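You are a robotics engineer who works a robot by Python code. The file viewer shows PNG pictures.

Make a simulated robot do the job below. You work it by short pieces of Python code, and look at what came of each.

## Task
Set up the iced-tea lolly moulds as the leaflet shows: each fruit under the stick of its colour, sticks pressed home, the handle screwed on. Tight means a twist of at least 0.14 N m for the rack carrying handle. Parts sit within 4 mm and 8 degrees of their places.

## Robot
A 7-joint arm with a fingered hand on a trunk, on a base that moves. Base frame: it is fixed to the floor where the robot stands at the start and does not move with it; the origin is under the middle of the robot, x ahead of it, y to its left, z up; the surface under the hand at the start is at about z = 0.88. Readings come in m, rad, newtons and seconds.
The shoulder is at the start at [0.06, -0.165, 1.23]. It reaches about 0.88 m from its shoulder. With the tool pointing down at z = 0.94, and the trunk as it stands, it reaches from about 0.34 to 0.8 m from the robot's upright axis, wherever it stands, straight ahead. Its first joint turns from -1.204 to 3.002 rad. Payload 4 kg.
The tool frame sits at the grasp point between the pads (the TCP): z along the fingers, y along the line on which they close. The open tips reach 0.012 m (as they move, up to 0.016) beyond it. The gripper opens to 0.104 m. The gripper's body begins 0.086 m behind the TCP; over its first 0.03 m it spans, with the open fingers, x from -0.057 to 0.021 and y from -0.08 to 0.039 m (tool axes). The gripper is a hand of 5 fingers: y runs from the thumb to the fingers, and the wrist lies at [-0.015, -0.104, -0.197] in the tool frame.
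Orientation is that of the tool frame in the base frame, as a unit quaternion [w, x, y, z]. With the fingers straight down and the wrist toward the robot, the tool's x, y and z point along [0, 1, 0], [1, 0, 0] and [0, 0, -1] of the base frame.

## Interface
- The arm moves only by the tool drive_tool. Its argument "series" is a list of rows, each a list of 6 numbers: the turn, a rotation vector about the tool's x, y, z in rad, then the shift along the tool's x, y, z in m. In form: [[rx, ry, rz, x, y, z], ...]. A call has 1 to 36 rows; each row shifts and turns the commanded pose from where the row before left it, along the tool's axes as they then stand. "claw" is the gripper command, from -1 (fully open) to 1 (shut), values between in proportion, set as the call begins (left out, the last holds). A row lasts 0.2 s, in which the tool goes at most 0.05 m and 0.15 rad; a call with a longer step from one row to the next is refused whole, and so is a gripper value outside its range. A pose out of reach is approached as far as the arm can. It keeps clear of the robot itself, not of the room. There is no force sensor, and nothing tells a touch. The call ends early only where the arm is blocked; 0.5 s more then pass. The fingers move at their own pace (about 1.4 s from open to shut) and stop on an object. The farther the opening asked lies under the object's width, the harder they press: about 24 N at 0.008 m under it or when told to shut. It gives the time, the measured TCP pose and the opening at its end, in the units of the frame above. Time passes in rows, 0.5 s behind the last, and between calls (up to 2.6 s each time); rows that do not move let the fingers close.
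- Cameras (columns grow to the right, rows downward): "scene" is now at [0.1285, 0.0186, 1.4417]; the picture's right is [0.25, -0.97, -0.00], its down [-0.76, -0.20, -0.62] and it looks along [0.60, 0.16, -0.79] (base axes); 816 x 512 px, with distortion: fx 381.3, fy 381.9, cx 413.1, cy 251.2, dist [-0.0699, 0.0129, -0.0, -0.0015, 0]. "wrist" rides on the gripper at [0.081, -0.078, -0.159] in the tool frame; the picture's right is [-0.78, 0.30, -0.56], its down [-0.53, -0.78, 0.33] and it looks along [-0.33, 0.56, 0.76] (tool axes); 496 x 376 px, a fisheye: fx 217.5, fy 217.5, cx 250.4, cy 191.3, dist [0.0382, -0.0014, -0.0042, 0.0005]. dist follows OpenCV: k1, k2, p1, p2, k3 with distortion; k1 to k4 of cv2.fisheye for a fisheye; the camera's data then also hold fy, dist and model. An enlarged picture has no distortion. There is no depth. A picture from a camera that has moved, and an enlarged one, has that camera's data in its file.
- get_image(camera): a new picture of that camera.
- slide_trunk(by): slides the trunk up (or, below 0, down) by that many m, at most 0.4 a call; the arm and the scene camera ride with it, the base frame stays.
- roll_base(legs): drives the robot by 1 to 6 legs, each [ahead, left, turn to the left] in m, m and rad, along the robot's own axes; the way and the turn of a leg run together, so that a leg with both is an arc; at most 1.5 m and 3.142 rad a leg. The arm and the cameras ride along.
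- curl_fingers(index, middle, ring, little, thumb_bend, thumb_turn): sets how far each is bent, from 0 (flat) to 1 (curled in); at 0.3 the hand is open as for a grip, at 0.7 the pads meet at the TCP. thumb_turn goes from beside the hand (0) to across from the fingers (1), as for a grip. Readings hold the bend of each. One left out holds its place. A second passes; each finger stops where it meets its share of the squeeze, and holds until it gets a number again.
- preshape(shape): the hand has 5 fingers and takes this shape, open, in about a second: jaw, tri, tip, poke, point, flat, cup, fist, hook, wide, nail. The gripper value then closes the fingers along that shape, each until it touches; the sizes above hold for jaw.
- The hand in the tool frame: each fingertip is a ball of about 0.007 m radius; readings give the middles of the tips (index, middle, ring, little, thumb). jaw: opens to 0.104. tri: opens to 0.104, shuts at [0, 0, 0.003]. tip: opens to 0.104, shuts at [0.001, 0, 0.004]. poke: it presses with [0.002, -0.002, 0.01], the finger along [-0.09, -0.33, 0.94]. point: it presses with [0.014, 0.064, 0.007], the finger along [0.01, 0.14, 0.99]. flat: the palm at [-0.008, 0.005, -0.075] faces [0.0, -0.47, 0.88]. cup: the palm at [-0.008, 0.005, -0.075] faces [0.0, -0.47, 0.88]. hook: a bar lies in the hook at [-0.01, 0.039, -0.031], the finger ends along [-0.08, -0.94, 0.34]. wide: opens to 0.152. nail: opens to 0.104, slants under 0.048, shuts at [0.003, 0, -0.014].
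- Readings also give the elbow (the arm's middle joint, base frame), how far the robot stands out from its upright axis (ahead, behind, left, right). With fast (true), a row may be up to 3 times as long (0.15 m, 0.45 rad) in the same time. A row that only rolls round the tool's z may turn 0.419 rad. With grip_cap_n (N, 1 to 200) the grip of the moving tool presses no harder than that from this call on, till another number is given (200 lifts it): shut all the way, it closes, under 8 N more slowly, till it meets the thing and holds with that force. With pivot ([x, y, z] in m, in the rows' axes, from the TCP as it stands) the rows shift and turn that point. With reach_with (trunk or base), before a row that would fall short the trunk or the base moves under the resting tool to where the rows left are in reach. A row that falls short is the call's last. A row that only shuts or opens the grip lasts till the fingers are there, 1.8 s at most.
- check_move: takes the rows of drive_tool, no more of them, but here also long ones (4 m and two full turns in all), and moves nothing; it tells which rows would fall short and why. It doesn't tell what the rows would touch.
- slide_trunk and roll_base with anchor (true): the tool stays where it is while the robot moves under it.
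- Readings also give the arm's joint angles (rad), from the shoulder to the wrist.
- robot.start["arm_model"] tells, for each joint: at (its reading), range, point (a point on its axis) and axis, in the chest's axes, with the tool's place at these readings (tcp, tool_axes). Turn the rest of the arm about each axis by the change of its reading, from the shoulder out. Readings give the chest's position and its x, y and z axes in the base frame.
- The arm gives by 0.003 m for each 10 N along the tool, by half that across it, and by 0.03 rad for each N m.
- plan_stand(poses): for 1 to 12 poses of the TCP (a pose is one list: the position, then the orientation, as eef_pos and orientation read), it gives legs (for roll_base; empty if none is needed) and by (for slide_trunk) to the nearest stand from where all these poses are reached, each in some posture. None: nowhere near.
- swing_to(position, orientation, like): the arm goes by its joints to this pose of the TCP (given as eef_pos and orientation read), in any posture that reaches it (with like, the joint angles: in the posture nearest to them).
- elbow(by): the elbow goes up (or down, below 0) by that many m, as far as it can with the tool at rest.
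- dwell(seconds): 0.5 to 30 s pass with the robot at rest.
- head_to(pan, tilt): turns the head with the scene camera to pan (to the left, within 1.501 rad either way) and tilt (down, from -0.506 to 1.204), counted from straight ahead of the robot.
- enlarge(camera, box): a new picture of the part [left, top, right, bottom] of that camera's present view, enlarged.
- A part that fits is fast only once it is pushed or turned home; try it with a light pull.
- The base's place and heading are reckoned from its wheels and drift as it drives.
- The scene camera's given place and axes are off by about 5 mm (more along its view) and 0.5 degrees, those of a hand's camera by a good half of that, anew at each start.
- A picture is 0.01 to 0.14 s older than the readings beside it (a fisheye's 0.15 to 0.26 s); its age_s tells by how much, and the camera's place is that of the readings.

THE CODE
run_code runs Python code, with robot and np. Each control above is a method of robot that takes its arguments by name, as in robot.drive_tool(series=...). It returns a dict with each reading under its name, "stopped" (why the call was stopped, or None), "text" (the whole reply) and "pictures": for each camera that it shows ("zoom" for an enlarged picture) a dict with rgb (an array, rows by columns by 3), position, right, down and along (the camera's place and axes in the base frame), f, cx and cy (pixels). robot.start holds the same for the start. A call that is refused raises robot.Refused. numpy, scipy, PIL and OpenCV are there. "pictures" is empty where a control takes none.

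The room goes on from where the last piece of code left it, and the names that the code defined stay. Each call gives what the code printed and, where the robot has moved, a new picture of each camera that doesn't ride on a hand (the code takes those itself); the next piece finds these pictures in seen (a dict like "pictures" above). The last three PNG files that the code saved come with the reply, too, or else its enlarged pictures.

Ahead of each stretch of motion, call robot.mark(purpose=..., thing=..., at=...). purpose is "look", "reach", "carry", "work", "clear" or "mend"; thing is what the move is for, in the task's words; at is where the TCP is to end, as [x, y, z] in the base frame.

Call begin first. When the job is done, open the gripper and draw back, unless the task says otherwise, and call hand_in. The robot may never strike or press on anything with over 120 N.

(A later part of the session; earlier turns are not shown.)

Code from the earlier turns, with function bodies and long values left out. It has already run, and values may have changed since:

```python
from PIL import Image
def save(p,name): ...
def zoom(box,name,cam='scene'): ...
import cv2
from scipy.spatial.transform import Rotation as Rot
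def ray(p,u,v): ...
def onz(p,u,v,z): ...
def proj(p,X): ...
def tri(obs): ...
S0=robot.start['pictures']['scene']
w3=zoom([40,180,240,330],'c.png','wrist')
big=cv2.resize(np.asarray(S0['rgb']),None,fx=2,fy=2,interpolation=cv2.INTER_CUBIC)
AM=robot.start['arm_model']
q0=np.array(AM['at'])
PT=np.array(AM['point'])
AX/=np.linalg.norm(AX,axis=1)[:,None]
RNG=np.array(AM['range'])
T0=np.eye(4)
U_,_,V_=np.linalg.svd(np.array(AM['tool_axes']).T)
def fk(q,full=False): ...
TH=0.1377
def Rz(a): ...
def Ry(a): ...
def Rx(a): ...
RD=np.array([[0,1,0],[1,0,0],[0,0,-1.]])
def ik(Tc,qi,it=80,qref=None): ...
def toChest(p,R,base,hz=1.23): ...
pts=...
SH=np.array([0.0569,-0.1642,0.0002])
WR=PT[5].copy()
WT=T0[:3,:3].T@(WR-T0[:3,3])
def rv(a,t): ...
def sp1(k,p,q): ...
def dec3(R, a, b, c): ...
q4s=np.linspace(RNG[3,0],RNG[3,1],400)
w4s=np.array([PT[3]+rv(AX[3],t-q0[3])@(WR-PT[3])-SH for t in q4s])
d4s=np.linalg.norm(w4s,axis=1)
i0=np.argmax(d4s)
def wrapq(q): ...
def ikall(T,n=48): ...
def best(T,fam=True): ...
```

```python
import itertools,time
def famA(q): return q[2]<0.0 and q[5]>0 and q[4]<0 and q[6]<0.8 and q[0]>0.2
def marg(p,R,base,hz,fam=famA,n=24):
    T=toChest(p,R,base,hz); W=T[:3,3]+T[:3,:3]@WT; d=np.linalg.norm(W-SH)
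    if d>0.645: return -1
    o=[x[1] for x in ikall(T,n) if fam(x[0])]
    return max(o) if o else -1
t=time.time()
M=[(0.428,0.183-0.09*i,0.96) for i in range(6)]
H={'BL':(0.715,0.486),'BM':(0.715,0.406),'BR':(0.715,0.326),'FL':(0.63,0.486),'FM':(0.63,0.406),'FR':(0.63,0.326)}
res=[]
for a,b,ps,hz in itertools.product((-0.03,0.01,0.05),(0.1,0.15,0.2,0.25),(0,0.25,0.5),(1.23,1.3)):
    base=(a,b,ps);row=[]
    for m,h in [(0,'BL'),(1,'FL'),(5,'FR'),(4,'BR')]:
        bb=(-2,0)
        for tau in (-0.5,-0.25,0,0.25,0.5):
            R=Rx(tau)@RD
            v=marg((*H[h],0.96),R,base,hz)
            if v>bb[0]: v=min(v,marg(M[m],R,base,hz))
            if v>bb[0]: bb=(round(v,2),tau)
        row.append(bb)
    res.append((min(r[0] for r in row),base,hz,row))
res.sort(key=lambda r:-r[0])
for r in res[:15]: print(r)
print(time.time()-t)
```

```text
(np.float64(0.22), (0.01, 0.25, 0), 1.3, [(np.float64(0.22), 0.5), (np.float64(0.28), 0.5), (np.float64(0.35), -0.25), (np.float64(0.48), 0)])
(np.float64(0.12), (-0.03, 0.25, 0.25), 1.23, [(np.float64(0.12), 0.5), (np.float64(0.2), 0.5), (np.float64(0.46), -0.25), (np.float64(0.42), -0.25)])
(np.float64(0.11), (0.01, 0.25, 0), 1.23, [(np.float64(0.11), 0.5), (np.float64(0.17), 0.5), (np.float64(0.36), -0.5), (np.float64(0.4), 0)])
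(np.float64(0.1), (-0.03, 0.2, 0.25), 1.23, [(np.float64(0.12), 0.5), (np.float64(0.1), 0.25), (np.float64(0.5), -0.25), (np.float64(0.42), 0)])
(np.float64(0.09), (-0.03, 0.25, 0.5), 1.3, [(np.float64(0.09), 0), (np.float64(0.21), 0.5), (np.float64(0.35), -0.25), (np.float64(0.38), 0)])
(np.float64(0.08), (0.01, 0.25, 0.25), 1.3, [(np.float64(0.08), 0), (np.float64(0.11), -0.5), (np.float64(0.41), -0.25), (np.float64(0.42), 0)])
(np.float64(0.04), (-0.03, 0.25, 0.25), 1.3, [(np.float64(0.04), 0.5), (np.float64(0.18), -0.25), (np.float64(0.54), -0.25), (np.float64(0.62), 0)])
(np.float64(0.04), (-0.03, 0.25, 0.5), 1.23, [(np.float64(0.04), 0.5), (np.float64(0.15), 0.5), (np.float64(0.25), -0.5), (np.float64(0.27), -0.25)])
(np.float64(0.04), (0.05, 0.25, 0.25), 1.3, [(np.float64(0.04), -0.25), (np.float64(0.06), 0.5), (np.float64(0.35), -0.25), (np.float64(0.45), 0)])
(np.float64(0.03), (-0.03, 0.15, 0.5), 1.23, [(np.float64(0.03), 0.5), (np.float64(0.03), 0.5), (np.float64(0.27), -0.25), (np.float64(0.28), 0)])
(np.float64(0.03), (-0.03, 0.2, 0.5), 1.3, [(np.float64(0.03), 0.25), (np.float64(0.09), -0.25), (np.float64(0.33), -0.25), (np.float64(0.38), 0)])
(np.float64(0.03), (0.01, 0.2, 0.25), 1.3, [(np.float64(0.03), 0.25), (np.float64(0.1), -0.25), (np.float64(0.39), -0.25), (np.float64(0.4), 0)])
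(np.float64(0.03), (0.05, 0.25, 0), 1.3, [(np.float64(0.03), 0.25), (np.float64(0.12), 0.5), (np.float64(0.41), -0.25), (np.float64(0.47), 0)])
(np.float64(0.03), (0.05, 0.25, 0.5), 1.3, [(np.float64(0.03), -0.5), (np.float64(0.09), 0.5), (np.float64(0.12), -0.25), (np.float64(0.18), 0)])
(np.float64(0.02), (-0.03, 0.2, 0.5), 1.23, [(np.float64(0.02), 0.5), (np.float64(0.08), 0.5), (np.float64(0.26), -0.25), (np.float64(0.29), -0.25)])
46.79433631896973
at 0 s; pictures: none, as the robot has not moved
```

```python
t=time.time();res=[]
for a,b,ps,hz in itertools.product((-0.06,-0.03,0.0,0.03),(0.28,0.32,0.36,0.4),(-0.25,0,0.25,0.5),(1.23,1.3)):
    base=(a,b,ps)
    v=[marg((*H['BL'],0.96),RD,base,hz)]
    if v[0]<0.05: continue
    v+=[marg(M[i],RD,base,hz) for i in range(6)]
    v+=[marg(M[5],Rx(-0.3)@RD,base,hz),marg((0.428,0.183,1.06),RD,base,hz),marg((0.428,0.093,1.06),RD,base,hz)]
    res.append((min(v[:6]+[max(v[6:8])]+v[8:]),base,hz,np.round(v,2)))
res.sort(key=lambda r:-r[0])
for r in res[:15]: print(r)
print(time.time()-t)
```

```text
(np.float64(0.034210733835913665), (-0.03, 0.28, 0.25), 1.23, array([ 0.38,  0.09,  0.1 ,  0.21,  0.39,  0.03, -1.  ,  0.48,  0.06,  0.07]))
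(-1, (-0.06, 0.28, 0.5), 1.23, array([ 0.73,  0.07,  0.12,  0.25,  0.34, -1.  , -1.  ,  0.37,  0.04,  0.09]))
(-1, (-0.06, 0.28, 0.5), 1.3, array([ 0.6 , -1.  ,  0.21,  0.33,  0.44, -1.  , -1.  ,  0.48,  0.05,  0.1 ]))
(-1, (-0.06, 0.32, 0.5), 1.23, array([ 0.73,  0.08,  0.17,  0.33,  0.26, -1.  , -1.  , -1.  ,  0.05,  0.14]))
(-1, (-0.06, 0.32, 0.5), 1.3, array([ 0.68,  0.13,  0.25,  0.41,  0.46, -1.  , -1.  , -1.  ,  0.06,  0.15]))
(-1, (-0.06, 0.36, 0.25), 1.23, array([ 0.57,  0.19,  0.28,  0.45,  0.11, -1.  , -1.  , -1.  ,  0.17,  0.26]))
(-1, (-0.06, 0.36, 0.5), 1.23, array([ 0.72,  0.11,  0.23,  0.34, -1.  , -1.  , -1.  , -1.  ,  0.08,  0.21]))
(-1, (-0.06, 0.36, 0.5), 1.3, array([ 0.66,  0.2 ,  0.31,  0.46, -1.  , -1.  , -1.  , -1.  ,  0.09,  0.21]))
(-1, (-0.06, 0.4, 0.25), 1.23, array([ 0.7 ,  0.22,  0.35,  0.54, -1.  , -1.  , -1.  , -1.  ,  0.2 ,  0.33]))
(-1, (-0.06, 0.4, 0.25), 1.3, array([ 0.65,  0.27,  0.41,  0.57, -1.  , -1.  , -1.  , -1.  ,  0.14,  0.33]))
(-1, (-0.06, 0.4, 0.5), 1.23, array([ 0.72,  0.15,  0.31,  0.33, -1.  , -1.  , -1.  , -1.  ,  0.13,  0.29]))
(-1, (-0.06, 0.4, 0.5), 1.3, array([ 0.66,  0.24,  0.39,  0.47, -1.  , -1.  , -1.  , -1.  ,  0.13,  0.29]))
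(-1, (-0.03, 0.28, 0.5), 1.23, array([ 0.71, -1.  ,  0.03,  0.17,  0.27, -1.  , -1.  ,  0.08, -1.  , -1.  ]))
(-1, (-0.03, 0.28, 0.5), 1.3, array([ 0.65, -1.  ,  0.12,  0.26,  0.39, -1.  , -1.  ,  0.34, -1.  ,  0.01]))
(-1, (-0.03, 0.32, 0.25), 1.23, array([ 0.54,  0.08,  0.14,  0.28,  0.49, -1.  , -1.  , -1.  ,  0.05,  0.11]))
16.419830322265625
at 0 s; pictures: none, as the robot has not moved
```

```python
t=time.time()
def mosaic(box,scale=4,cam='scene'):
    # stitch enlarged tiles into one undistorted picture
    l,t_,r,b=box
    W,Hh=(816,512) if cam=='scene' else (496,496)
    tw,th=W/scale*0.86,Hh/scale*0.86
    nx=int(np.ceil((r-l)/(tw*0.85)));ny=int(np.ceil((b-t_)/(th*0.85)))
    tiles=[]
    for j in range(ny):
        for i in range(nx):
            x0=l+(r-l-tw)*(i/(nx-1) if nx>1 else .5);y0=t_+(b-t_-th)*(j/(ny-1) if ny>1 else .5)
            tiles.append(robot.enlarge(camera=cam,box=[int(x0),int(y0),int(x0+tw),int(y0+th)])['pictures']['zoom'])
    F=(381.3 if cam=='scene' else 217.5)*scale
    ext=np.array([[(-p['cx'])/p['f'],(-p['cy'])/p['f'],(p['rgb'].shape[1]-1-p['cx'])/p['f'],(p['rgb'].shape[0]-1-p['cy'])/p['f']] for p in tiles])*F
    x0,y0=ext[:,0].min(),ext[:,1].min();Wm=int(ext[:,2].max()-x0);Hm=int(ext[:,3].max()-y0)
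    acc=np.zeros((Hm,Wm,3),np.float32);ws=np.zeros((Hm,Wm),np.float32)
    for p in tiles:
        s=F/p['f'];A=np.array([[s,0,-p['cx']*s-x0],[0,s,-p['cy']*s-y0]])
        h,w=p['rgb'].shape[:2]
        wt=np.outer(np.minimum(np.arange(h),np.arange(h)[::-1]),np.minimum(np.arange(w),np.arange(w)[::-1])).astype(np.float32)
        wt=cv2.warpAffine(wt,A,(Wm,Hm));acc+=cv2.warpAffine(np.asarray(p['rgb']).astype(np.float32),A,(Wm,Hm),borderMode=cv2.BORDER_REPLICATE)*wt[...,None];ws+=wt
    out={k:tiles[0][k] for k in ('position','right','down','along')}
    out.update(rgb=(acc/np.maximum(ws,1e-6)[...,None]).clip(0,255).astype('uint8'),f=F,cx=-x0,cy=-y0,cam=cam)
    return out
MS0=mosaic([100,125,770,385],4); print(MS0['rgb'].shape,time.time()-t)
Image.fromarray(MS0['rgb']).resize((MS0['rgb'].shape[1]*2//3,MS0['rgb'].shape[0]*2//3)).save('a.png')
MW0=mosaic([110,75,300,290],4,'wrist'); print(MW0['rgb'].shape,time.time()-t); save(MW0,'b.png')
```

```text
(1130, 2845, 3) 13.93744683265686
(1107, 936, 3) 22.20119285583496
at 0 s; pictures: a.png, b.png
```

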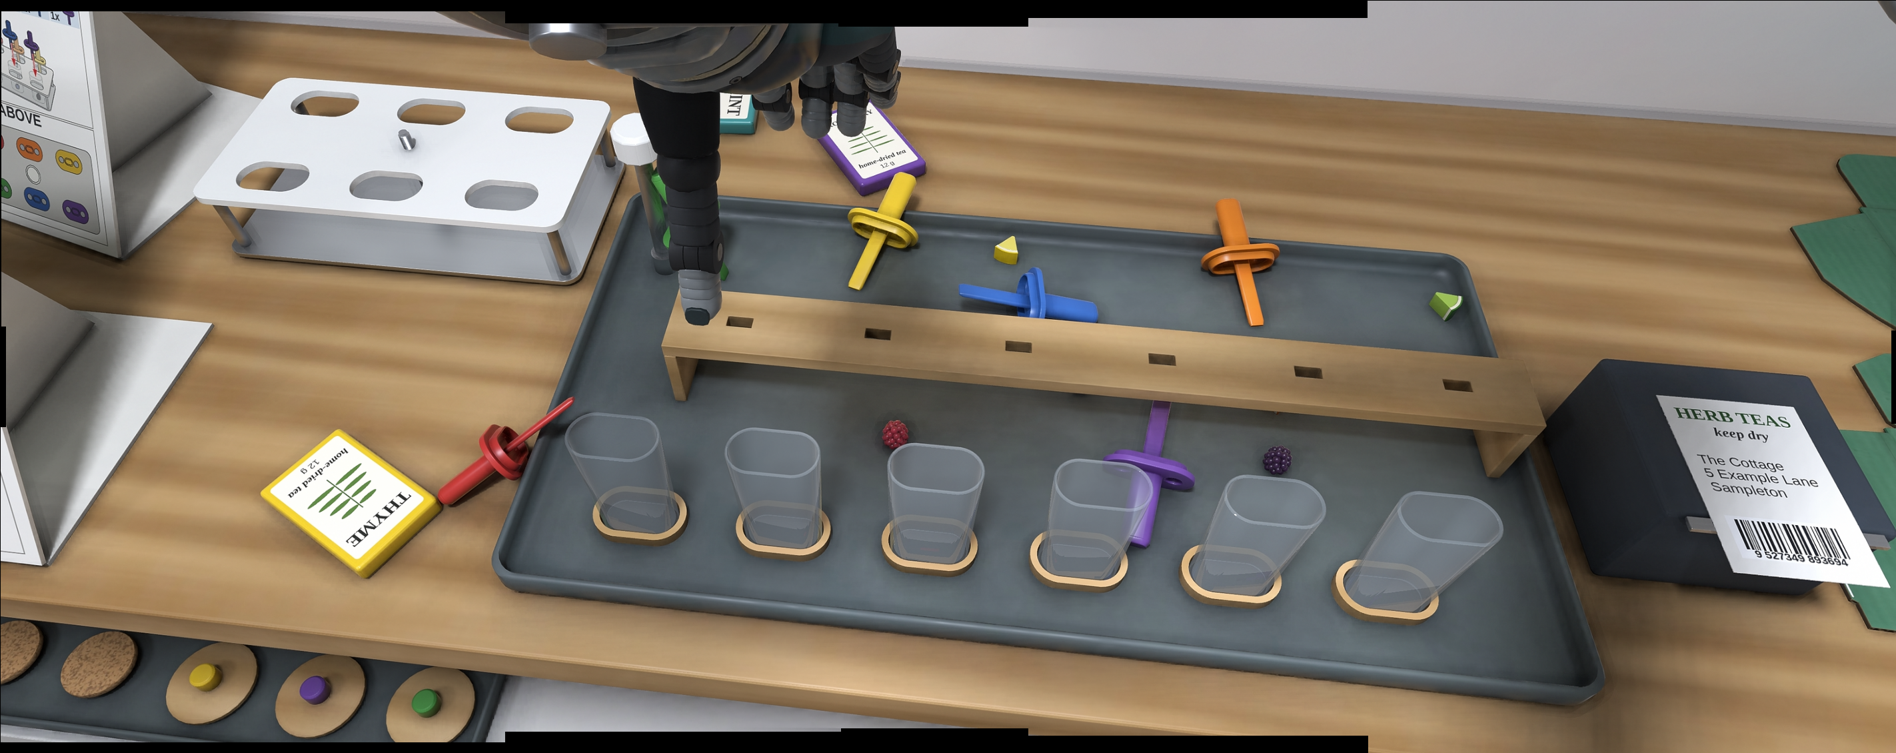

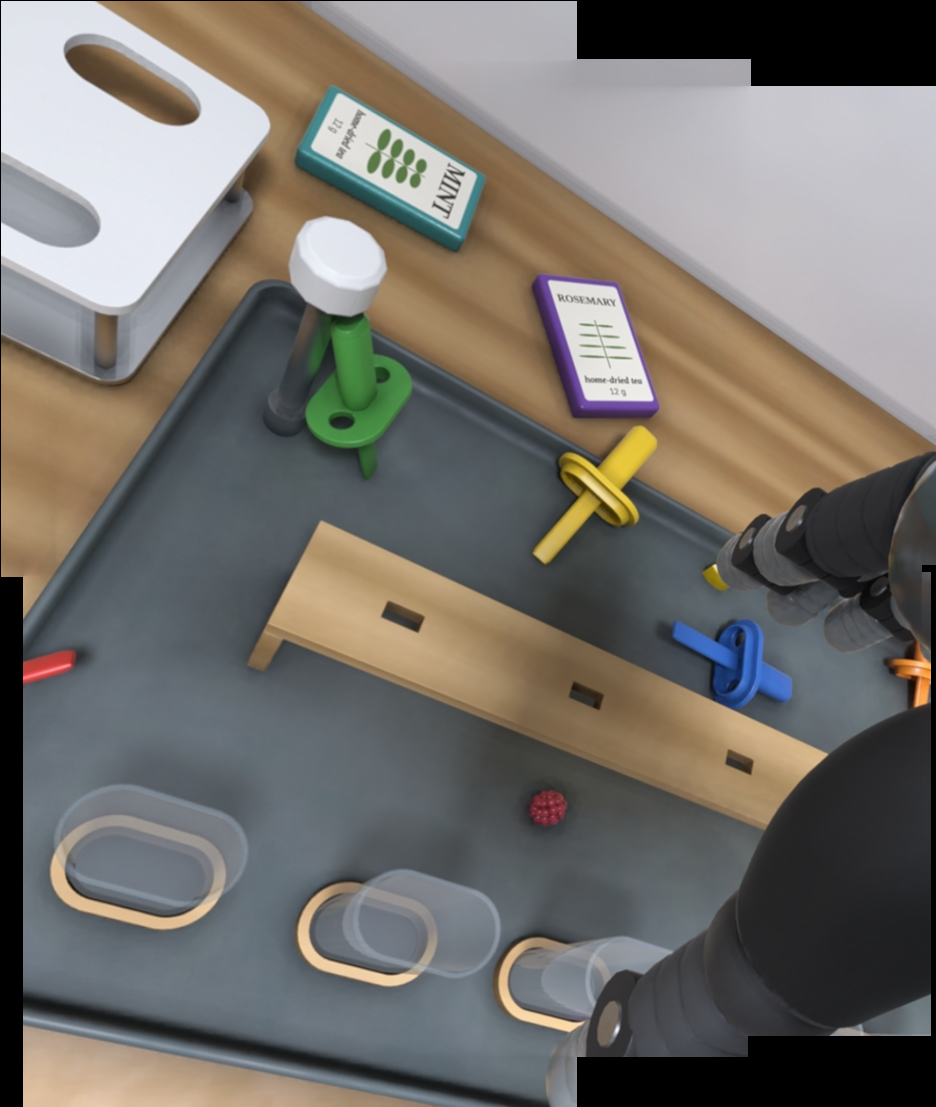

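```python
from scipy.spatial.transform import Slerp
class St: pass
st=St(); st.r=robot.start
def q2R(q): return Rot.from_quat([q[1],q[2],q[3],q[0]]).as_matrix()
def R2q(R):
    q=Rot.from_matrix(R).as_quat(); return [float(q[3]),float(q[0]),float(q[1]),float(q[2])]
def meas(r=None):
    r=r or st.r; return np.array(r['eef_pos'],float),q2R(r['orientation'])
st.p,st.R=meas()
def upd(r,resync=False,show=True):
    st.r=r; p,R=meas()
    if resync or r.get('stopped'): st.p,st.R=p,R
    if show:
        print('t',r['time_s'],'pos',p,'err mm',((p-st.p)*1000).round(1),'rot',Rot.from_matrix(R@st.R.T).as_rotvec().round(3),'w',r['width'],'q',r['joint angles'],'STOP' if r.get('stopped') else '',r.get('stopped') or '')
    return r
def rows_from(poses,p,R):
    rows=[]
    for p2,R2 in poses:
        rows.append([*Rot.from_matrix(R.T@R2).as_rotvec(),*(R.T@(p2-p))]);p,R=p2,R2
    return [[float(x) for x in r] for r in rows]
def path(wps,v=0.04,w=0.13,blend=0.03,p=None,R=None,ease=True):
    # wps: list of (p,R); rounded corners, eased ends
    P=[st.p if p is None else p]+[np.array(x[0],float) for x in wps];Rs=[st.R if R is None else R]
    for x in wps: Rs.append(Rs[-1] if x[1] is None else x[1])
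    L=[max(np.linalg.norm(P[i+1]-P[i])/v,Rot.from_matrix(Rs[i].T@Rs[i+1]).magnitude()/w,1e-6) for i in range(len(wps))]
    S=np.r_[0,np.cumsum(L)];sl=Slerp(S,Rot.from_matrix(Rs));P=np.array(P)
    def pos(s): return np.array([np.interp(s,S,P[:,k]) for k in range(3)])
    n=max(1,int(np.ceil(S[-1]+(1.0 if ease and S[-1]>1.5 else 0)-1e-6)))
    wt=np.ones(n)
    if ease and n>=3: wt[0]=0.55;wt[-1]=0.45
    ss=np.cumsum(wt)/wt.sum()*S[-1];out=[]
    for s in ss:
        s=min(s,S[-1]);h=min(blend/v,s,S[-1]-s)
        out.append((np.mean([pos(x) for x in np.linspace(s-h,s+h,9)],0),sl(s).as_matrix()))
    return out
def drive(poses,claw=None,hold=0,**kw):
    rows=rows_from(poses,st.p,st.R)+[[0.]*6]*hold
    k=0
    while k<len(rows):
        ch=rows[k:k+36]; a=dict(series=ch,**kw)
        if claw is not None and k==0: a['claw']=float(claw)
        r=robot.drive_tool(**a); k+=36
        if poses: st.p,st.R=poses[min(k,len(poses))-1]
        upd(r)
        if r.get('stopped'): print(r['text']); break
    return r
def go(wps,claw=None,v=0.04,w=0.13,blend=0.03,hold=0,**kw): return drive(path(wps,v,w,blend),claw,hold,**kw)
def chk(wps,v=0.04,w=0.13,blend=0.03):
    r=robot.check_move(series=rows_from(path(wps,v,w,blend),st.p,st.R)[:36]); print(r['text']); return r
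def cl(wd,full=0.104): return float(np.clip(1-2*wd/full,-1,1))
def grip(claw,cap=None):
    kw={} if cap is None else dict(grip_cap_n=cap)
    r=upd(robot.drive_tool(series=[[0.]*6],claw=float(claw),**kw)); print('bend',r['bend'],'tips',r['fingertips']); return r
def mark(purpose,thing,at): robot.mark(purpose=purpose,thing=thing,at=[float(x) for x in at])
RT=Rz(TH)@RD
mark('reach','mould 1',[0.395,0.24,0.96])
r=upd(robot.preshape(shape='tri')); print(r['text'])
chk([((0.395,0.24,1.02),RT)])
r=go([((0.395,0.24,1.02),RT)],claw=cl(0.062)); print(r['text'])
W1=robot.get_image(camera='wrist')['pictures']['wrist']; save(W1,'a.png')
```

```text
t 0.9 pos [0.426  0.1512 1.1394] err mm [ 0.  -0.1 -0.2] rot [ 0.001 -0.001 -0.   ] w 0.102 q [1.958, 0.098, -1.569, 1.922, -1.82, 1.635, -1.326]  
time_s: 0.9
eef_pos: [0.426, 0.1512, 1.1394]
orientation: [-0.001, 0.707, 0.707, 0.0]
width: 0.102
shape: tri
bend: [0.31, 0.3, 0.92, 0.92, 0.3, 0.97]
fingertips: [[0.0081, 0.0581, 0.003], [-0.009, 0.059, 0.0045], [-0.0243, -0.0081, -0.0501], [-0.0352, -0.0093, -0.055], [-0.0005, -0.0593, 0.0023]]
joint angles: [1.958, 0.098, -1.569, 1.922, -1.82, 1.635, -1.326]
elbow: [0.3747, -0.1776, 1.3582]
trunk travel left (down, up): [-0.725, 0.185]
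robot x, y, heading: [0.0024, -0.0025, 0.001]
stands out: [0.502, 0.24, 0.24, 0.24]
chest position: [0.004, 0.0001, 1.2299]
chest axes: [[1.0, 0.0, -0.0025], [0.0, 1.0, 0.0007], [0.0025, -0.0007, 1.0]]
head pan, tilt: [0.255, 0.906]
every row is in reach
fingertips at the last pose, as now bent (base frame): [[0.451, 0.256, 1.016], [0.454, 0.239, 1.015], [0.39, 0.214, 1.069], [0.39, 0.203, 1.074], [0.336, 0.232, 1.017]]
t 3.0 pos [0.3959 0.2415 1.0198] err mm [ 0.9  1.5 -0.2] rot [ 0.    -0.003 -0.005] w 0.0617 q [1.63, -0.164, -1.642, 1.798, -2.162, 1.649, -1.314]  
time_s: 3.0
eef_pos: [0.3959, 0.2415, 1.0198]
orientation: [0.001, 0.659, 0.753, 0.001]
width: 0.0617
shape: tri
bend: [0.46, 0.46, 0.95, 0.96, 0.47, 1.0]
fingertips: [[0.0088, 0.0379, 0.0041], [-0.0095, 0.0379, 0.0042], [-0.025, -0.0074, -0.0554], [-0.0353, -0.0078, -0.0622], [0.0001, -0.0377, 0.0035]]
joint angles: [1.63, -0.164, -1.642, 1.798, -2.162, 1.649, -1.314]
elbow: [0.3902, -0.0885, 1.246]
joints allow a turn about the tool's z of: [0.873, -1.222]
trunk travel left (down, up): [-0.725, 0.185]
robot x, y, heading: [0.0024, -0.0025, 0.001]
stands out: [0.466, 0.24, 0.271, 0.24]
chest position: [0.0031, -0.0005, 1.2288]
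chest axes: [[1.0, 0.0, -0.0025], [0.0, 1.0, 0.0], [0.0025, 0.0, 1.0]]
head pan, tilt: [0.255, 0.906]
at 3 s; pictures: scene, a.png
```

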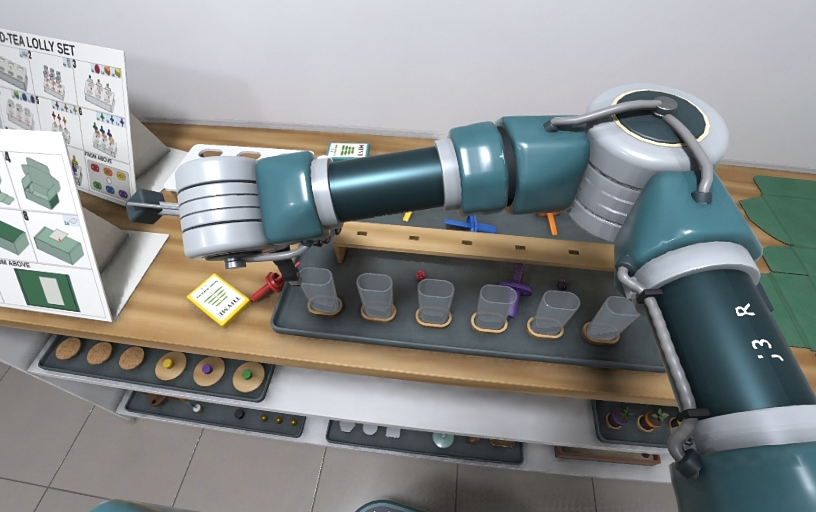

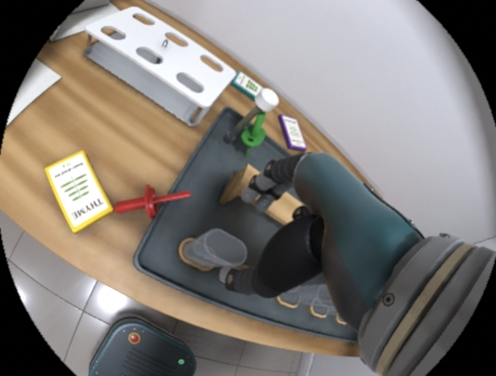

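```python
PICS={}
def reg(name,p,cam,r=None):
    r=r or st.r
    p['cam']=cam;p['stand']=st.stand;p['eef']=meas(r);p['cmd']=(st.p.copy(),st.R.copy());p['head']=tuple(r['head pan, tilt']);PICS[name]=p;return p
st.stand=0
reg('MS0',MS0,'scene',robot.start);reg('MW0',MW0,'wrist',robot.start)
MW1=reg('MW1',mosaic([110,75,320,300],4,'wrist'),'wrist'); save(MW1,'a.png'); print(MW1['rgb'].shape)
MS1=reg('MS1',mosaic([170,190,660,360],4),'scene'); save(MS1,'b.png'); print(MS1['rgb'].shape)
for p in (MW0,MW1):
    e,R=p['eef']; print(R.T@(p['position']-e),R.T@p['along'],R.T@p['right'])
print(MS1['position'],MS1['along'])
```

```text
(1165, 1033, 3)
(707, 2028, 3)
[ 0.0811 -0.078  -0.158 ] [-0.3335  0.5569  0.7607] [-0.7766  0.2951 -0.5565]
[ 0.0819 -0.0791 -0.1587] [-0.3342  0.5555  0.7614] [-0.7753  0.2971 -0.5573]
[0.1284 0.0196 1.4392] [ 0.5955  0.1562 -0.788 ]
at 3 s; pictures: a.png
```

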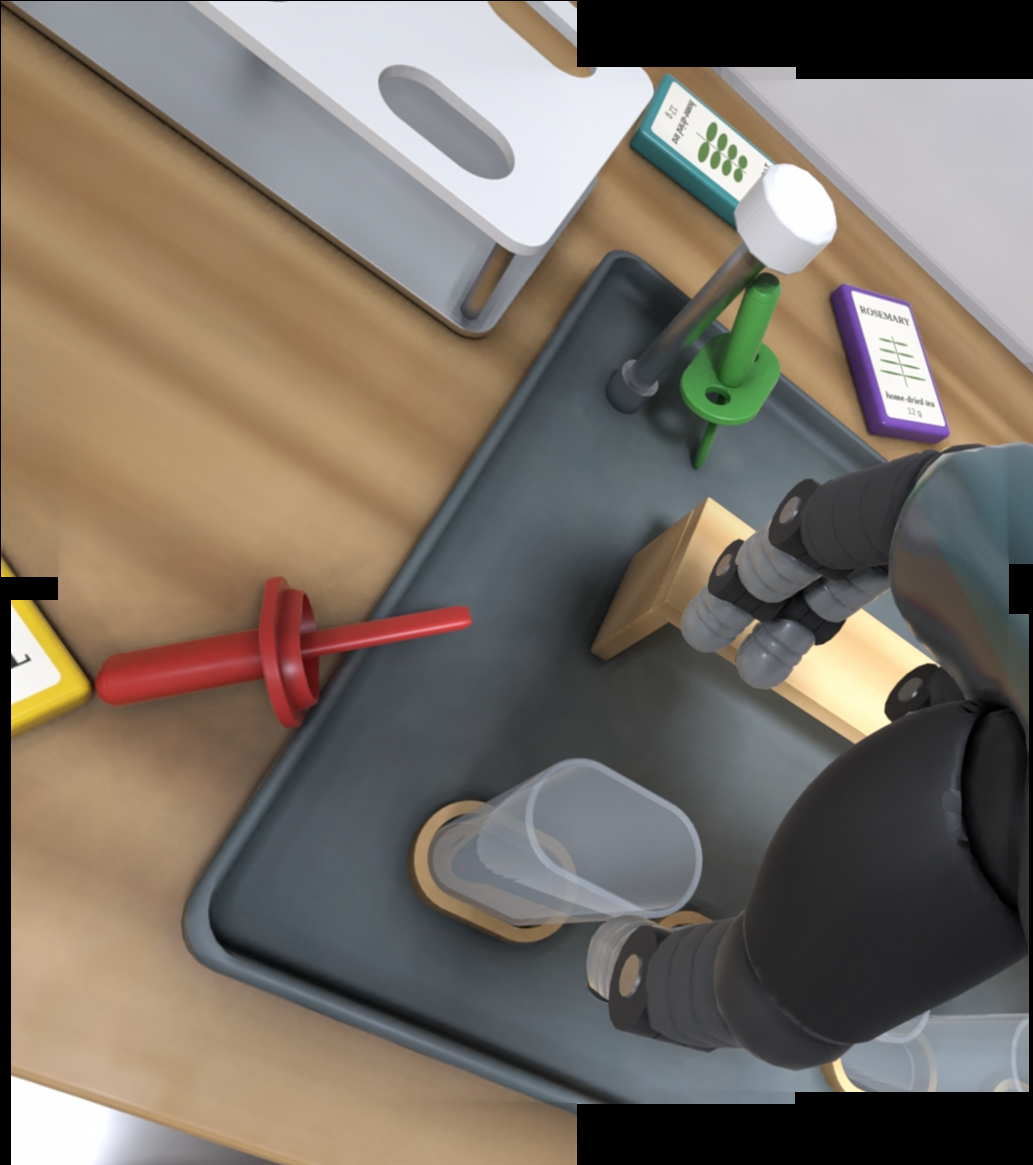

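```python
from scipy.optimize import least_squares
from scipy.ndimage import map_coordinates,gaussian_filter,gaussian_filter1d
def rrect(L,W,r,n=80):
    # outline points & normals; L along local x
    segs=[];a=L/2-r;b=W/2-r
    per=4*a+4*b+2*np.pi*r
    P=[];N=[]
    fr=np.array([2*b,np.pi*r/2,2*a,np.pi*r/2]*2);cum=np.r_[0,np.cumsum(fr)]
    for s in np.linspace(0,per,n,endpoint=False):
        i=min(np.searchsorted(cum,s,side='right')-1,7);t=(s-cum[i])/max(fr[i],1e-9);k=i//2
        c=[(a,b),(-a,b),(-a,-b),(a,-b)]
        if i%2==0:
            nn=np.array([np.cos(k*np.pi/2),np.sin(k*np.pi/2)]);pp=np.array(c[k-1])*(1-t)+np.array(c[k])*t+r*nn
        else:
            an=(k+t)*np.pi/2;nn=np.array([np.cos(an),np.sin(an)]);pp=np.array(c[k])+r*nn
        P.append(pp);N.append(nn)
    return np.array(P),np.array(N)
def sdrr(P,L,W,r):
    q=np.abs(P)-[L/2-r,W/2-r];return np.linalg.norm(np.maximum(q,0),axis=1)+np.minimum(q.max(1),0)-r
def R2(a): return np.array([[np.cos(a),-np.sin(a)],[np.sin(a),np.cos(a)]])
def ortho(p,c,z,size=(0.1,0.1),res=0.00025,yaw=None):
    # top view: up = table's depth axis, left = table's left
    yaw=TH if yaw is None else yaw
    w,h=int(size[0]/res),int(size[1]/res)
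    jj,ii=np.meshgrid(np.arange(w),np.arange(h))
    ab=np.stack([-(ii-h/2)*res,-(jj-w/2)*res],-1).reshape(-1,2)@R2(yaw).T+np.array(c[:2])
    uv=proj(p,np.c_[ab,np.full(len(ab),z)]).reshape(h,w,2).astype(np.float32)
    return cv2.remap(np.asarray(p['rgb']),uv[...,0],uv[...,1],cv2.INTER_LINEAR)
def chan(p,kind):
    key='_'+kind
    if key not in p:
        im=np.asarray(p['rgb']).astype(np.float32)
        p[key]=gaussian_filter({'g':im.mean(2),'rb':im[...,0]-im[...,2],'r':im[...,0],'b':im[...,2]}[kind],0.7)
    return p[key]
def fitrr(p,c,z,yaw,L,W,r=None,pol=-1,kind='g',rng=(0.004,0.002,0.001),free=(1,1,1,1,1),n=100,mask=None,ridge=False,draw=None):
    # pol: sign of change going outward. r None: stadium. yaw: of the long axis
    x=np.array([c[0],c[1],yaw,L,W],float);im=chan(p,kind);fr=np.array(free,bool)
    for g in rng:
        P,N=rrect(x[3],x[4],x[4]/2 if r is None else r,n)
        if mask is not None:
            k=mask(P,N);P=P[k];N=N[k]
        P=P@R2(x[2]).T+x[:2];N=N@R2(x[2]).T
        ts=np.arange(-g-0.0006,g+0.0006,0.00005);Q=P[:,None]+ts[None,:,None]*N[:,None]
        uv=proj(p,np.c_[Q.reshape(-1,2),np.full(Q.shape[0]*Q.shape[1],z)])
        I=map_coordinates(im,[uv[:,1],uv[:,0]],order=1,mode='nearest').reshape(Q.shape[:2])
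        D=-gaussian_filter1d(I,9,axis=1,order=2,mode='nearest') if ridge else gaussian_filter1d(I,3,axis=1,order=1,mode='nearest')*(pol if pol else 1)
        if not pol and not ridge: D=np.abs(D)
        D[:,np.abs(ts)>g]=-1e9
        j=D.argmax(1);s=D.max(1);E=Q[np.arange(len(j)),j];wt=np.clip(s/np.percentile(s,70),0,1)
        def f(y):
            xx=x.copy();xx[fr]=y
            return wt*sdrr((E-xx[:2])@R2(xx[2]),xx[3],xx[4],xx[4]/2 if r is None else min(r,xx[4]/2))*1000
        o=least_squares(f,x[fr],loss='cauchy',f_scale=max(0.15,g*1000/6),x_scale=np.array([1e-3,1e-3,.02,1e-3,1e-3])[fr]);x[fr]=o.x
    inl=float((np.abs(o.fun/np.maximum(wt,1e-3))<0.3).mean())
    uvc=proj(p,[x[0],x[1],z])[0]
    if draw is not None:
        P,N=rrect(x[3],x[4],x[4]/2 if r is None else r,60)
        for q in proj(p,np.c_[P@R2(x[2]).T+x[:2],np.full(60,z)]): cv2.circle(draw,(int(round(q[0])),int(round(q[1]))),1,(255,0,0),-1)
    return dict(x=x,inl=inl,uv=uvc,z=z)
YV=TH+np.pi/2
ims=[]
for p,uv in [(MS0,(612*1.5,438*1.5)),(MW0,(152,848)),(MW1,(614,838))]:
    c=onz(p,*uv,0.975);d=p['rgb'].copy()
    f=fitrr(p,c,0.975,YV,0.05,0.032,pol=-1,draw=d);print(f)
    f2=fitrr(p,c,0.975,YV,0.049,0.031,ridge=True);print(f2)
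    ims.append(ortho(dict(p,rgb=d),c,0.975))
    p['m1']=f['uv']
print(tri([(MW0,*MW0['m1']),(MW1,*MW1['m1'])]),tri([(MS0,*MS0['m1']),(MW1,*MW1['m1'])]))
Image.fromarray(np.hstack(ims)).save('a.png')
```

```text
{'x': array([0.3971, 0.2407, 1.706 , 0.0527, 0.0305]), 'inl': 0.96, 'uv': array([917.9125, 655.0102]), 'z': 0.975}
{'x': array([0.3972, 0.2408, 1.7133, 0.0513, 0.0284]), 'inl': 0.75, 'uv': array([917.8231, 654.6324]), 'z': 0.975}
{'x': array([0.3869, 0.2375, 1.7144, 0.0526, 0.0331]), 'inl': 0.61, 'uv': array([153.3746, 849.8238]), 'z': 0.975}
{'x': array([0.386 , 0.2375, 1.7131, 0.0504, 0.034 ]), 'inl': 0.36, 'uv': array([151.301 , 852.5726]), 'z': 0.975}
{'x': array([0.3881, 0.2355, 1.7154, 0.0527, 0.0303]), 'inl': 0.93, 'uv': array([618.0605, 836.9621]), 'z': 0.975}
{'x': array([0.3884, 0.2353, 1.7117, 0.0512, 0.0286]), 'inl': 0.85, 'uv': array([619.0422, 836.2987]), 'z': 0.975}
(array([0.3863, 0.2373, 0.9797]), [7.057845427971465e-05, 7.057845427960117e-05]) (array([0.3888, 0.2371, 0.9824]), [0.003496558463108479, 0.003496558463108757])
at 3 s; pictures: a.png
```

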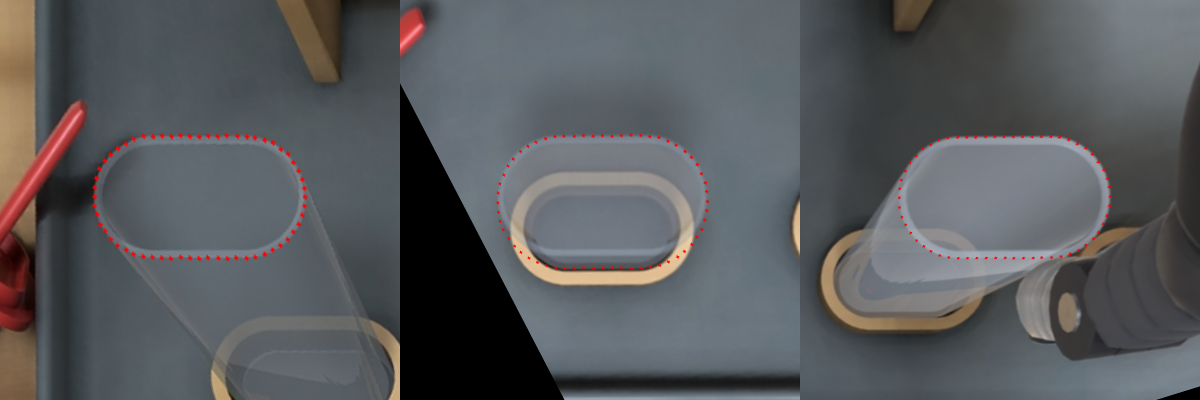

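```python
e,R=MW1['eef']; tips=np.array(st.r['fingertips'])
uv=proj(MW1,e+tips@R.T); print(uv)
im=Image.fromarray(MW1['rgb'][520:760,640:880]).resize((960,960),Image.BICUBIC); a=np.array(im)
for q,t_ in zip(uv[:2],tips[:2]):
    dist=(e+R@t_-MW1['position'])@MW1['along']
    cv2.circle(a,(int((q[0]-640+.5)*4),int((q[1]-520+.5)*4)),int(4*870*0.007/dist),(255,0,0),1)
Image.fromarray(a).save('a.png')
Image.fromarray(np.hstack([ortho(p,(0.585,0.46),0.96,(0.32,0.24),0.0005) for p in (MS0,MW0,MW1)])).save('b.png')
Image.fromarray(np.vstack([ortho(p,(0.53,0.02),0.945,(0.64,0.12),0.0005) for p in (MS0,MW0,MS1)]+[ortho(p,(0.425,0.02),0.897,(0.64,0.1),0.0005) for p in (MS0,MW0,MW1)])).save('c.png')
```

```text
[[ 718.918   615.2698]
 [ 774.824   653.9772]
 [ 978.9597  808.2014]
 [1048.9324  831.2261]
 [ 642.6091  933.4917]]
at 3 s; pictures: a.png, b.png, c.png
```

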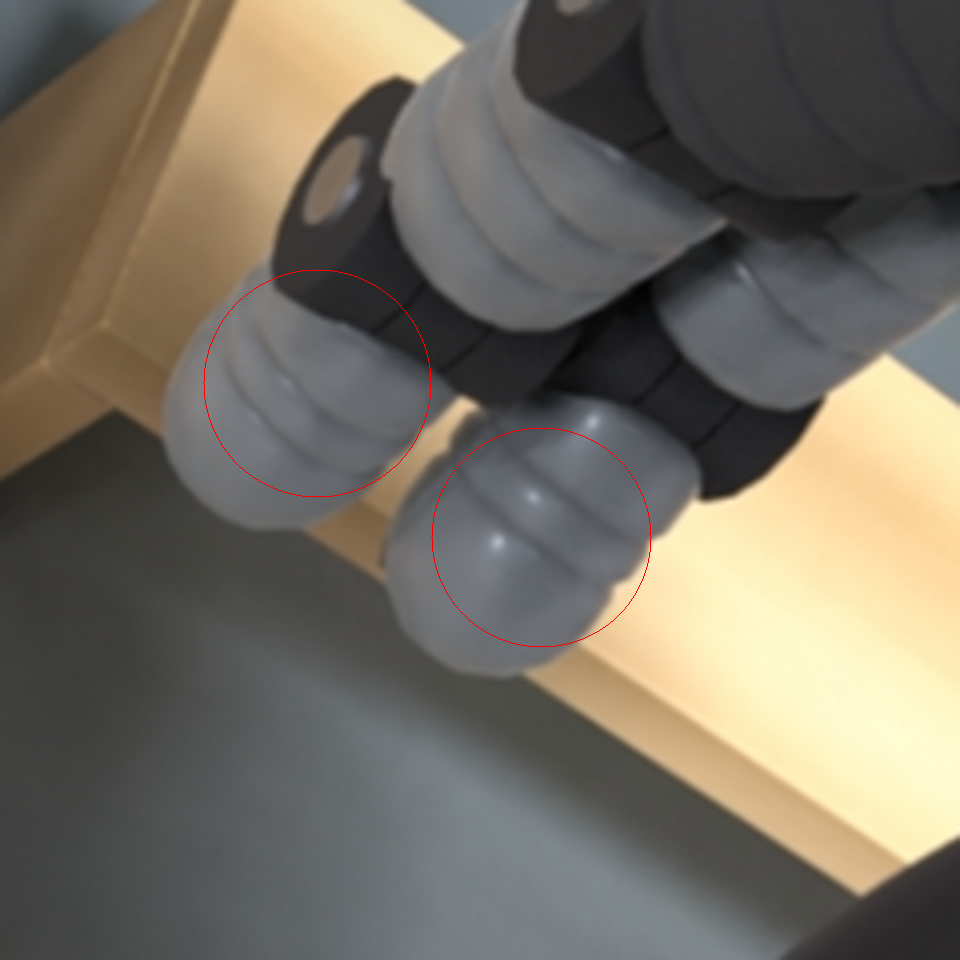

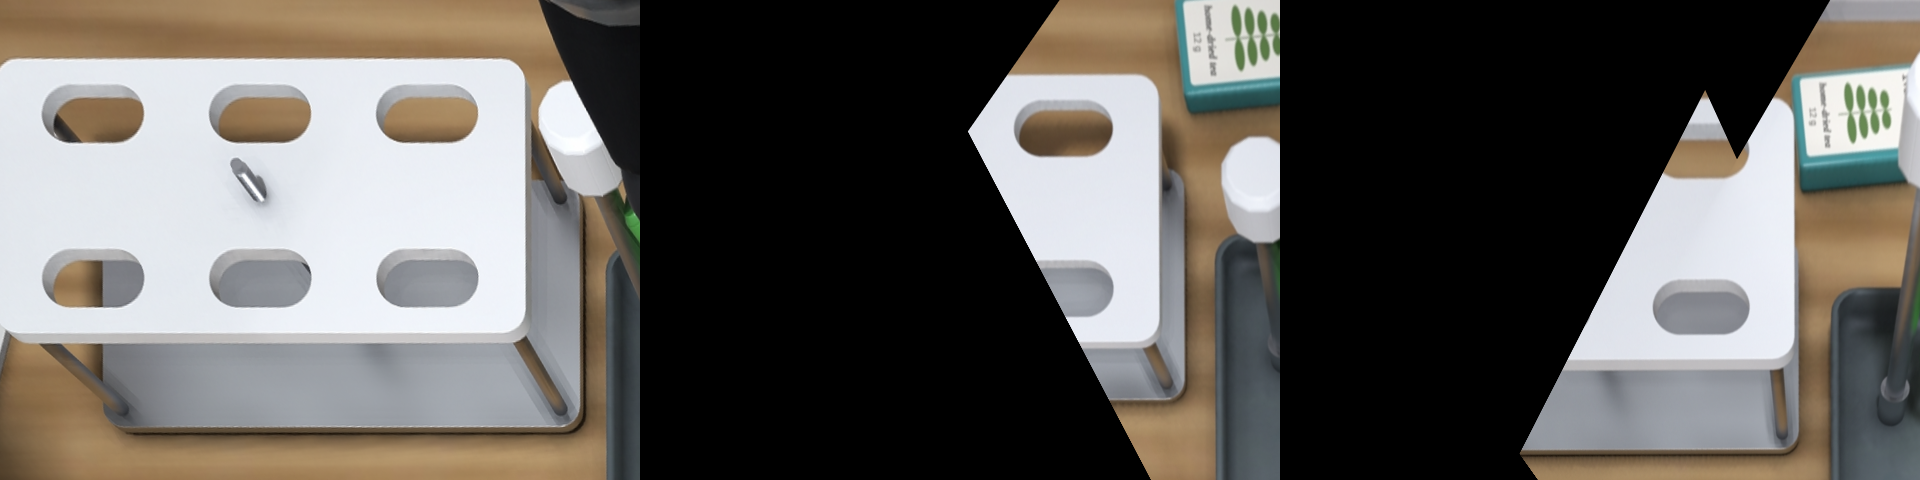

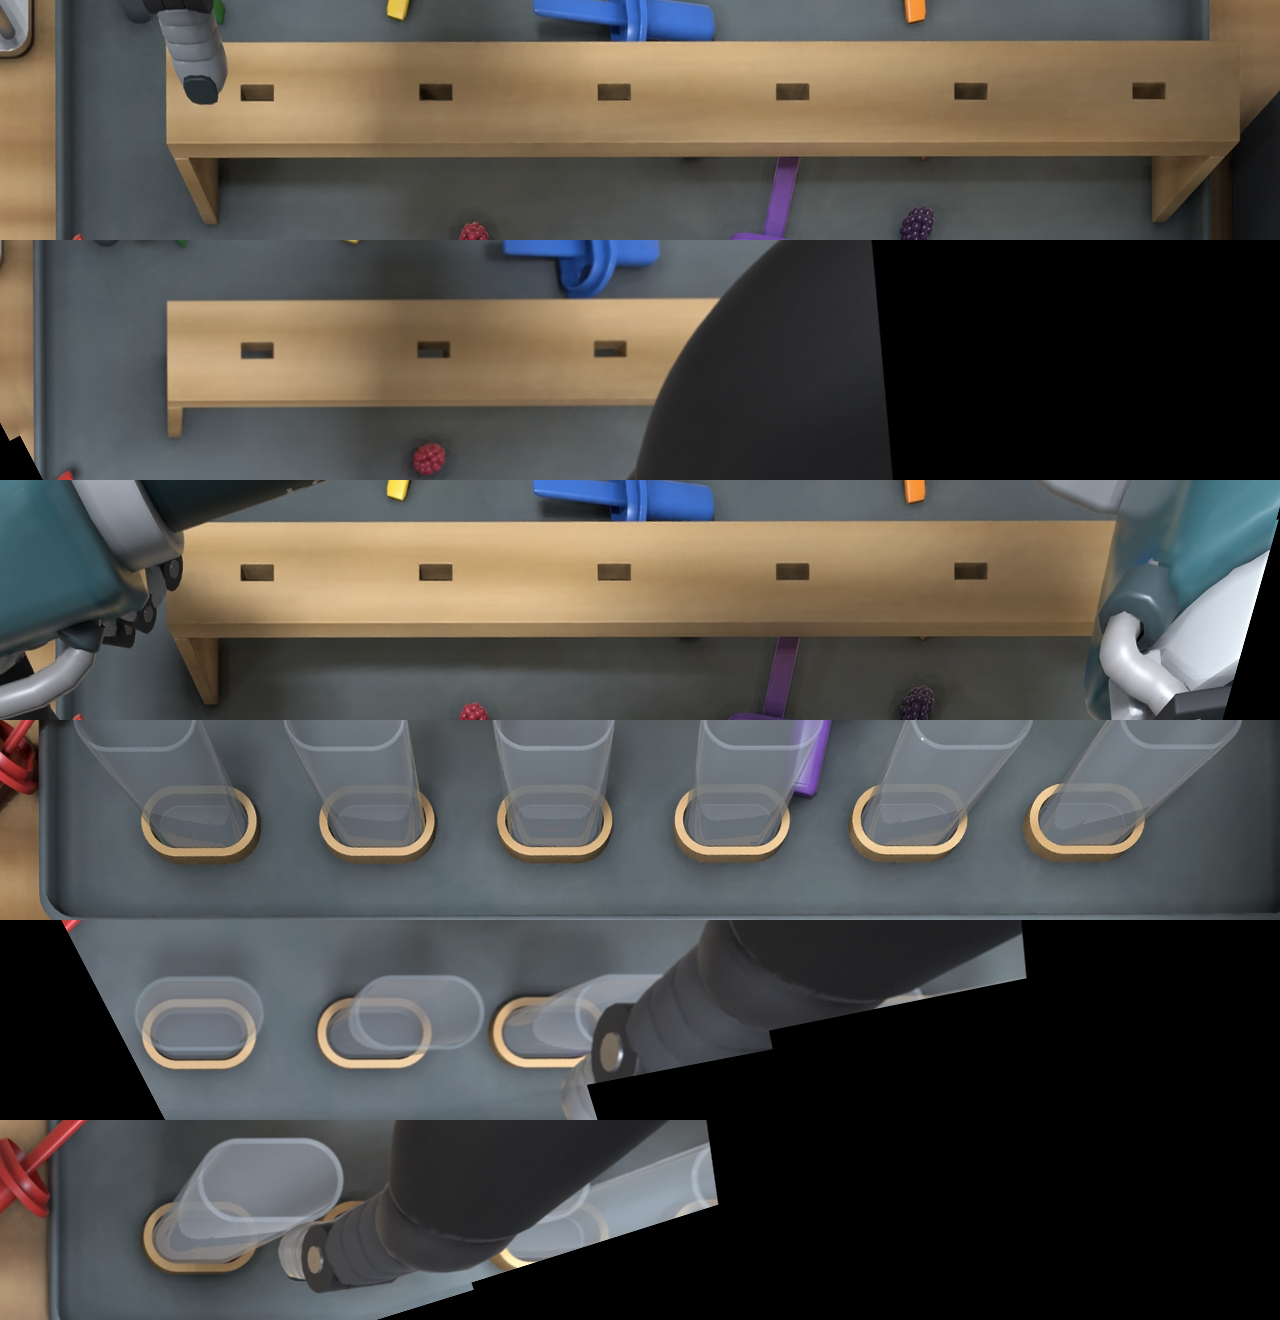

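```python
OBS=[]  # (pic, landmark, u, v, sigma)
def addobs(pn,ln,uv,s=0.7):
    global OBS
    OBS=[o for o in OBS if not(o[0]==pn and o[1]==ln)]+[(pn,ln,float(uv[0]),float(uv[1]),s)]
def frompix(c,size,res,j,i):
    return np.array(c[:2])+R2(TH)@np.array([-(i-size[1]/res/2)*res,-(j-size[0]/res/2)*res])
def fo(pn,ln,c,z,L,W,r=None,pol=-1,kind='g',add=True,s=0.7,**kw):
    p=PICS[pn]; f=fitrr(p,c,z,YV,L,W,r,pol,kind,**kw); print(pn,ln,f['x'],round(f['inl'],2))
    if add: addobs(pn,ln,f['uv'],s)
    return f
for n,(j,i) in dict(BL=(93,113),BM=(260,113),BR=(427,113),FL=(93,278),FM=(260,278),FR=(427,278)).items():
    fo('MS0',n,frompix((0.585,0.46),(0.32,0.24),0.0005,j,i),0.96,0.051,0.029,pol=1,rng=(0.0015,0.001))
fo('MW0','BR',frompix((0.585,0.46),(0.32,0.24),0.0005,1063-640,128),0.96,0.049,0.028,pol=1,rng=(0.0015,0.001))
fo('MW1','FR',frompix((0.585,0.46),(0.32,0.24),0.0005,1701-1280,307),0.96,0.048,0.027,pol=1,rng=(0.0015,0.001))
for k,j in enumerate((257,436,614,793,971,1149)):
    fo('MS0','s%d'%k,frompix((0.53,0.02),(0.64,0.12),0.0005,j,92),0.945,0.0165,0.008,r=0.0003,pol=1,rng=(0.0015,0.001))
    if k<5: fo('MS1','s%d'%k,frompix((0.53,0.02),(0.64,0.12),0.0005,j,92),0.945,0.0165,0.008,r=0.0003,pol=1,rng=(0.0015,0.001))
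for k,j in enumerate((257,434,610)):
    fo('MW0','s%d'%k,frompix((0.53,0.02),(0.64,0.12),0.0005,j,110),0.945,0.0165,0.008,r=0.0003,pol=1,rng=(0.0015,0.001))
for k,j in enumerate((199,377,555,733,910,1087)):
    f=fo('MS0','m%d'%k,onz(MS0,*[(612,438),(773,453),(936,468),(1103,485),(1275,501),(1450,518)][k]*np.array([1.5,1.5]),0.975),0.975,0.0527,0.0305)
fo('MW1','m0',(0.388,0.2355),0.975,0.0527,0.0305)
fo('MW0','m0',(0.387,0.2385),0.975,0.0527,0.0305,free=(1,1,0,0,0),mask=lambda P,N:N[:,1]<0.3,rng=(0.002,0.001),s=1.5)
for pn,k,j,i in [('MW0',0,199,1033-920),('MW0',1,375,1032-920),('MW1',0,201,1237-1120)]:
    fo(pn,'r%d'%k,frompix((0.425,0.02),(0.64,0.1),0.0005,j,i),0.897,0.057,0.035,kind='rb',rng=(0.0015,0.001),s=1.5,add=False)
```

```text
MS0 BL [0.6322 0.5815 1.712  0.0511 0.0291] 0.97
MS0 BM [0.6437 0.4987 1.7089 0.0509 0.0291] 1.0
MS0 BR [0.6552 0.4159 1.714  0.051  0.029 ] 0.99
MS0 FL [0.5507 0.57   1.7114 0.051  0.0292] 0.96
MS0 FM [0.5622 0.4872 1.7091 0.051  0.0292] 1.0
MS0 FR [0.5737 0.4044 1.7146 0.051  0.0291] 1.0
MW0 BR [0.6476 0.4167 1.7128 0.0494 0.0282] 1.0
MW1 FR [0.5589 0.4055 1.716  0.0484 0.0275] 1.0
MS0 s0 [0.5174 0.2117 1.7081 0.0166 0.0083] 0.99
MS1 s0 [0.5174 0.2117 1.7071 0.0166 0.0083] 0.99
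MS0 s1 [0.53   0.1233 1.7048 0.0165 0.0082] 1.0
MS1 s1 [0.5298 0.1233 1.7072 0.0166 0.0084] 0.99
MS0 s2 [0.5423 0.0349 1.7186 0.0164 0.0083] 1.0
MS1 s2 [0.5422 0.035  1.7117 0.0166 0.0083] 1.0
MS0 s3 [ 0.5547 -0.0534  1.7085  0.0165  0.0084] 0.99
MS1 s3 [ 0.5547 -0.0534  1.7109  0.0165  0.0083] 1.0
MS0 s4 [ 0.5671 -0.1416  1.7001  0.0165  0.0083] 0.99
MS1 s4 [ 0.5672 -0.1416  1.7082  0.0164  0.0083] 1.0
MS0 s5 [ 0.5796 -0.2298  1.7044  0.0164  0.0082] 0.99
MW0 s0 [0.5086 0.2104 1.7132 0.0163 0.0081] 0.98
MW0 s1 [0.5211 0.1231 1.7126 0.0162 0.0082] 0.99
MW0 s2 [0.5337 0.0357 1.7113 0.0161 0.0081] 0.98
MS0 m0 [0.3971 0.2407 1.7057 0.0527 0.0305] 0.96
MS0 m1 [0.4096 0.1516 1.7097 0.0526 0.0304] 0.94
MS0 m2 [0.4222 0.0628 1.7134 0.0527 0.0305] 0.94
MS0 m3 [ 0.4347 -0.026   1.7142  0.0526  0.0304] 0.95
MS0 m4 [ 0.4472 -0.1148  1.7161  0.0526  0.0305] 0.94
MS0 m5 [ 0.4597 -0.2034  1.7123  0.0528  0.0305] 0.94
MW1 m0 [0.3881 0.2355 1.7155 0.0527 0.0304] 0.93
MW0 m0 [0.3881 0.2376 1.7085 0.0527 0.0305] 0.79
MW0 r0 [0.388  0.2377 1.7138 0.057  0.0353] 1.0
MW0 r1 [0.4004 0.151  1.7211 0.0574 0.0352] 0.9
MW1 r0 [0.3868 0.2367 1.7083 0.0571 0.035 ] 0.98
at 3 s; pictures: none, as the robot has not moved
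```

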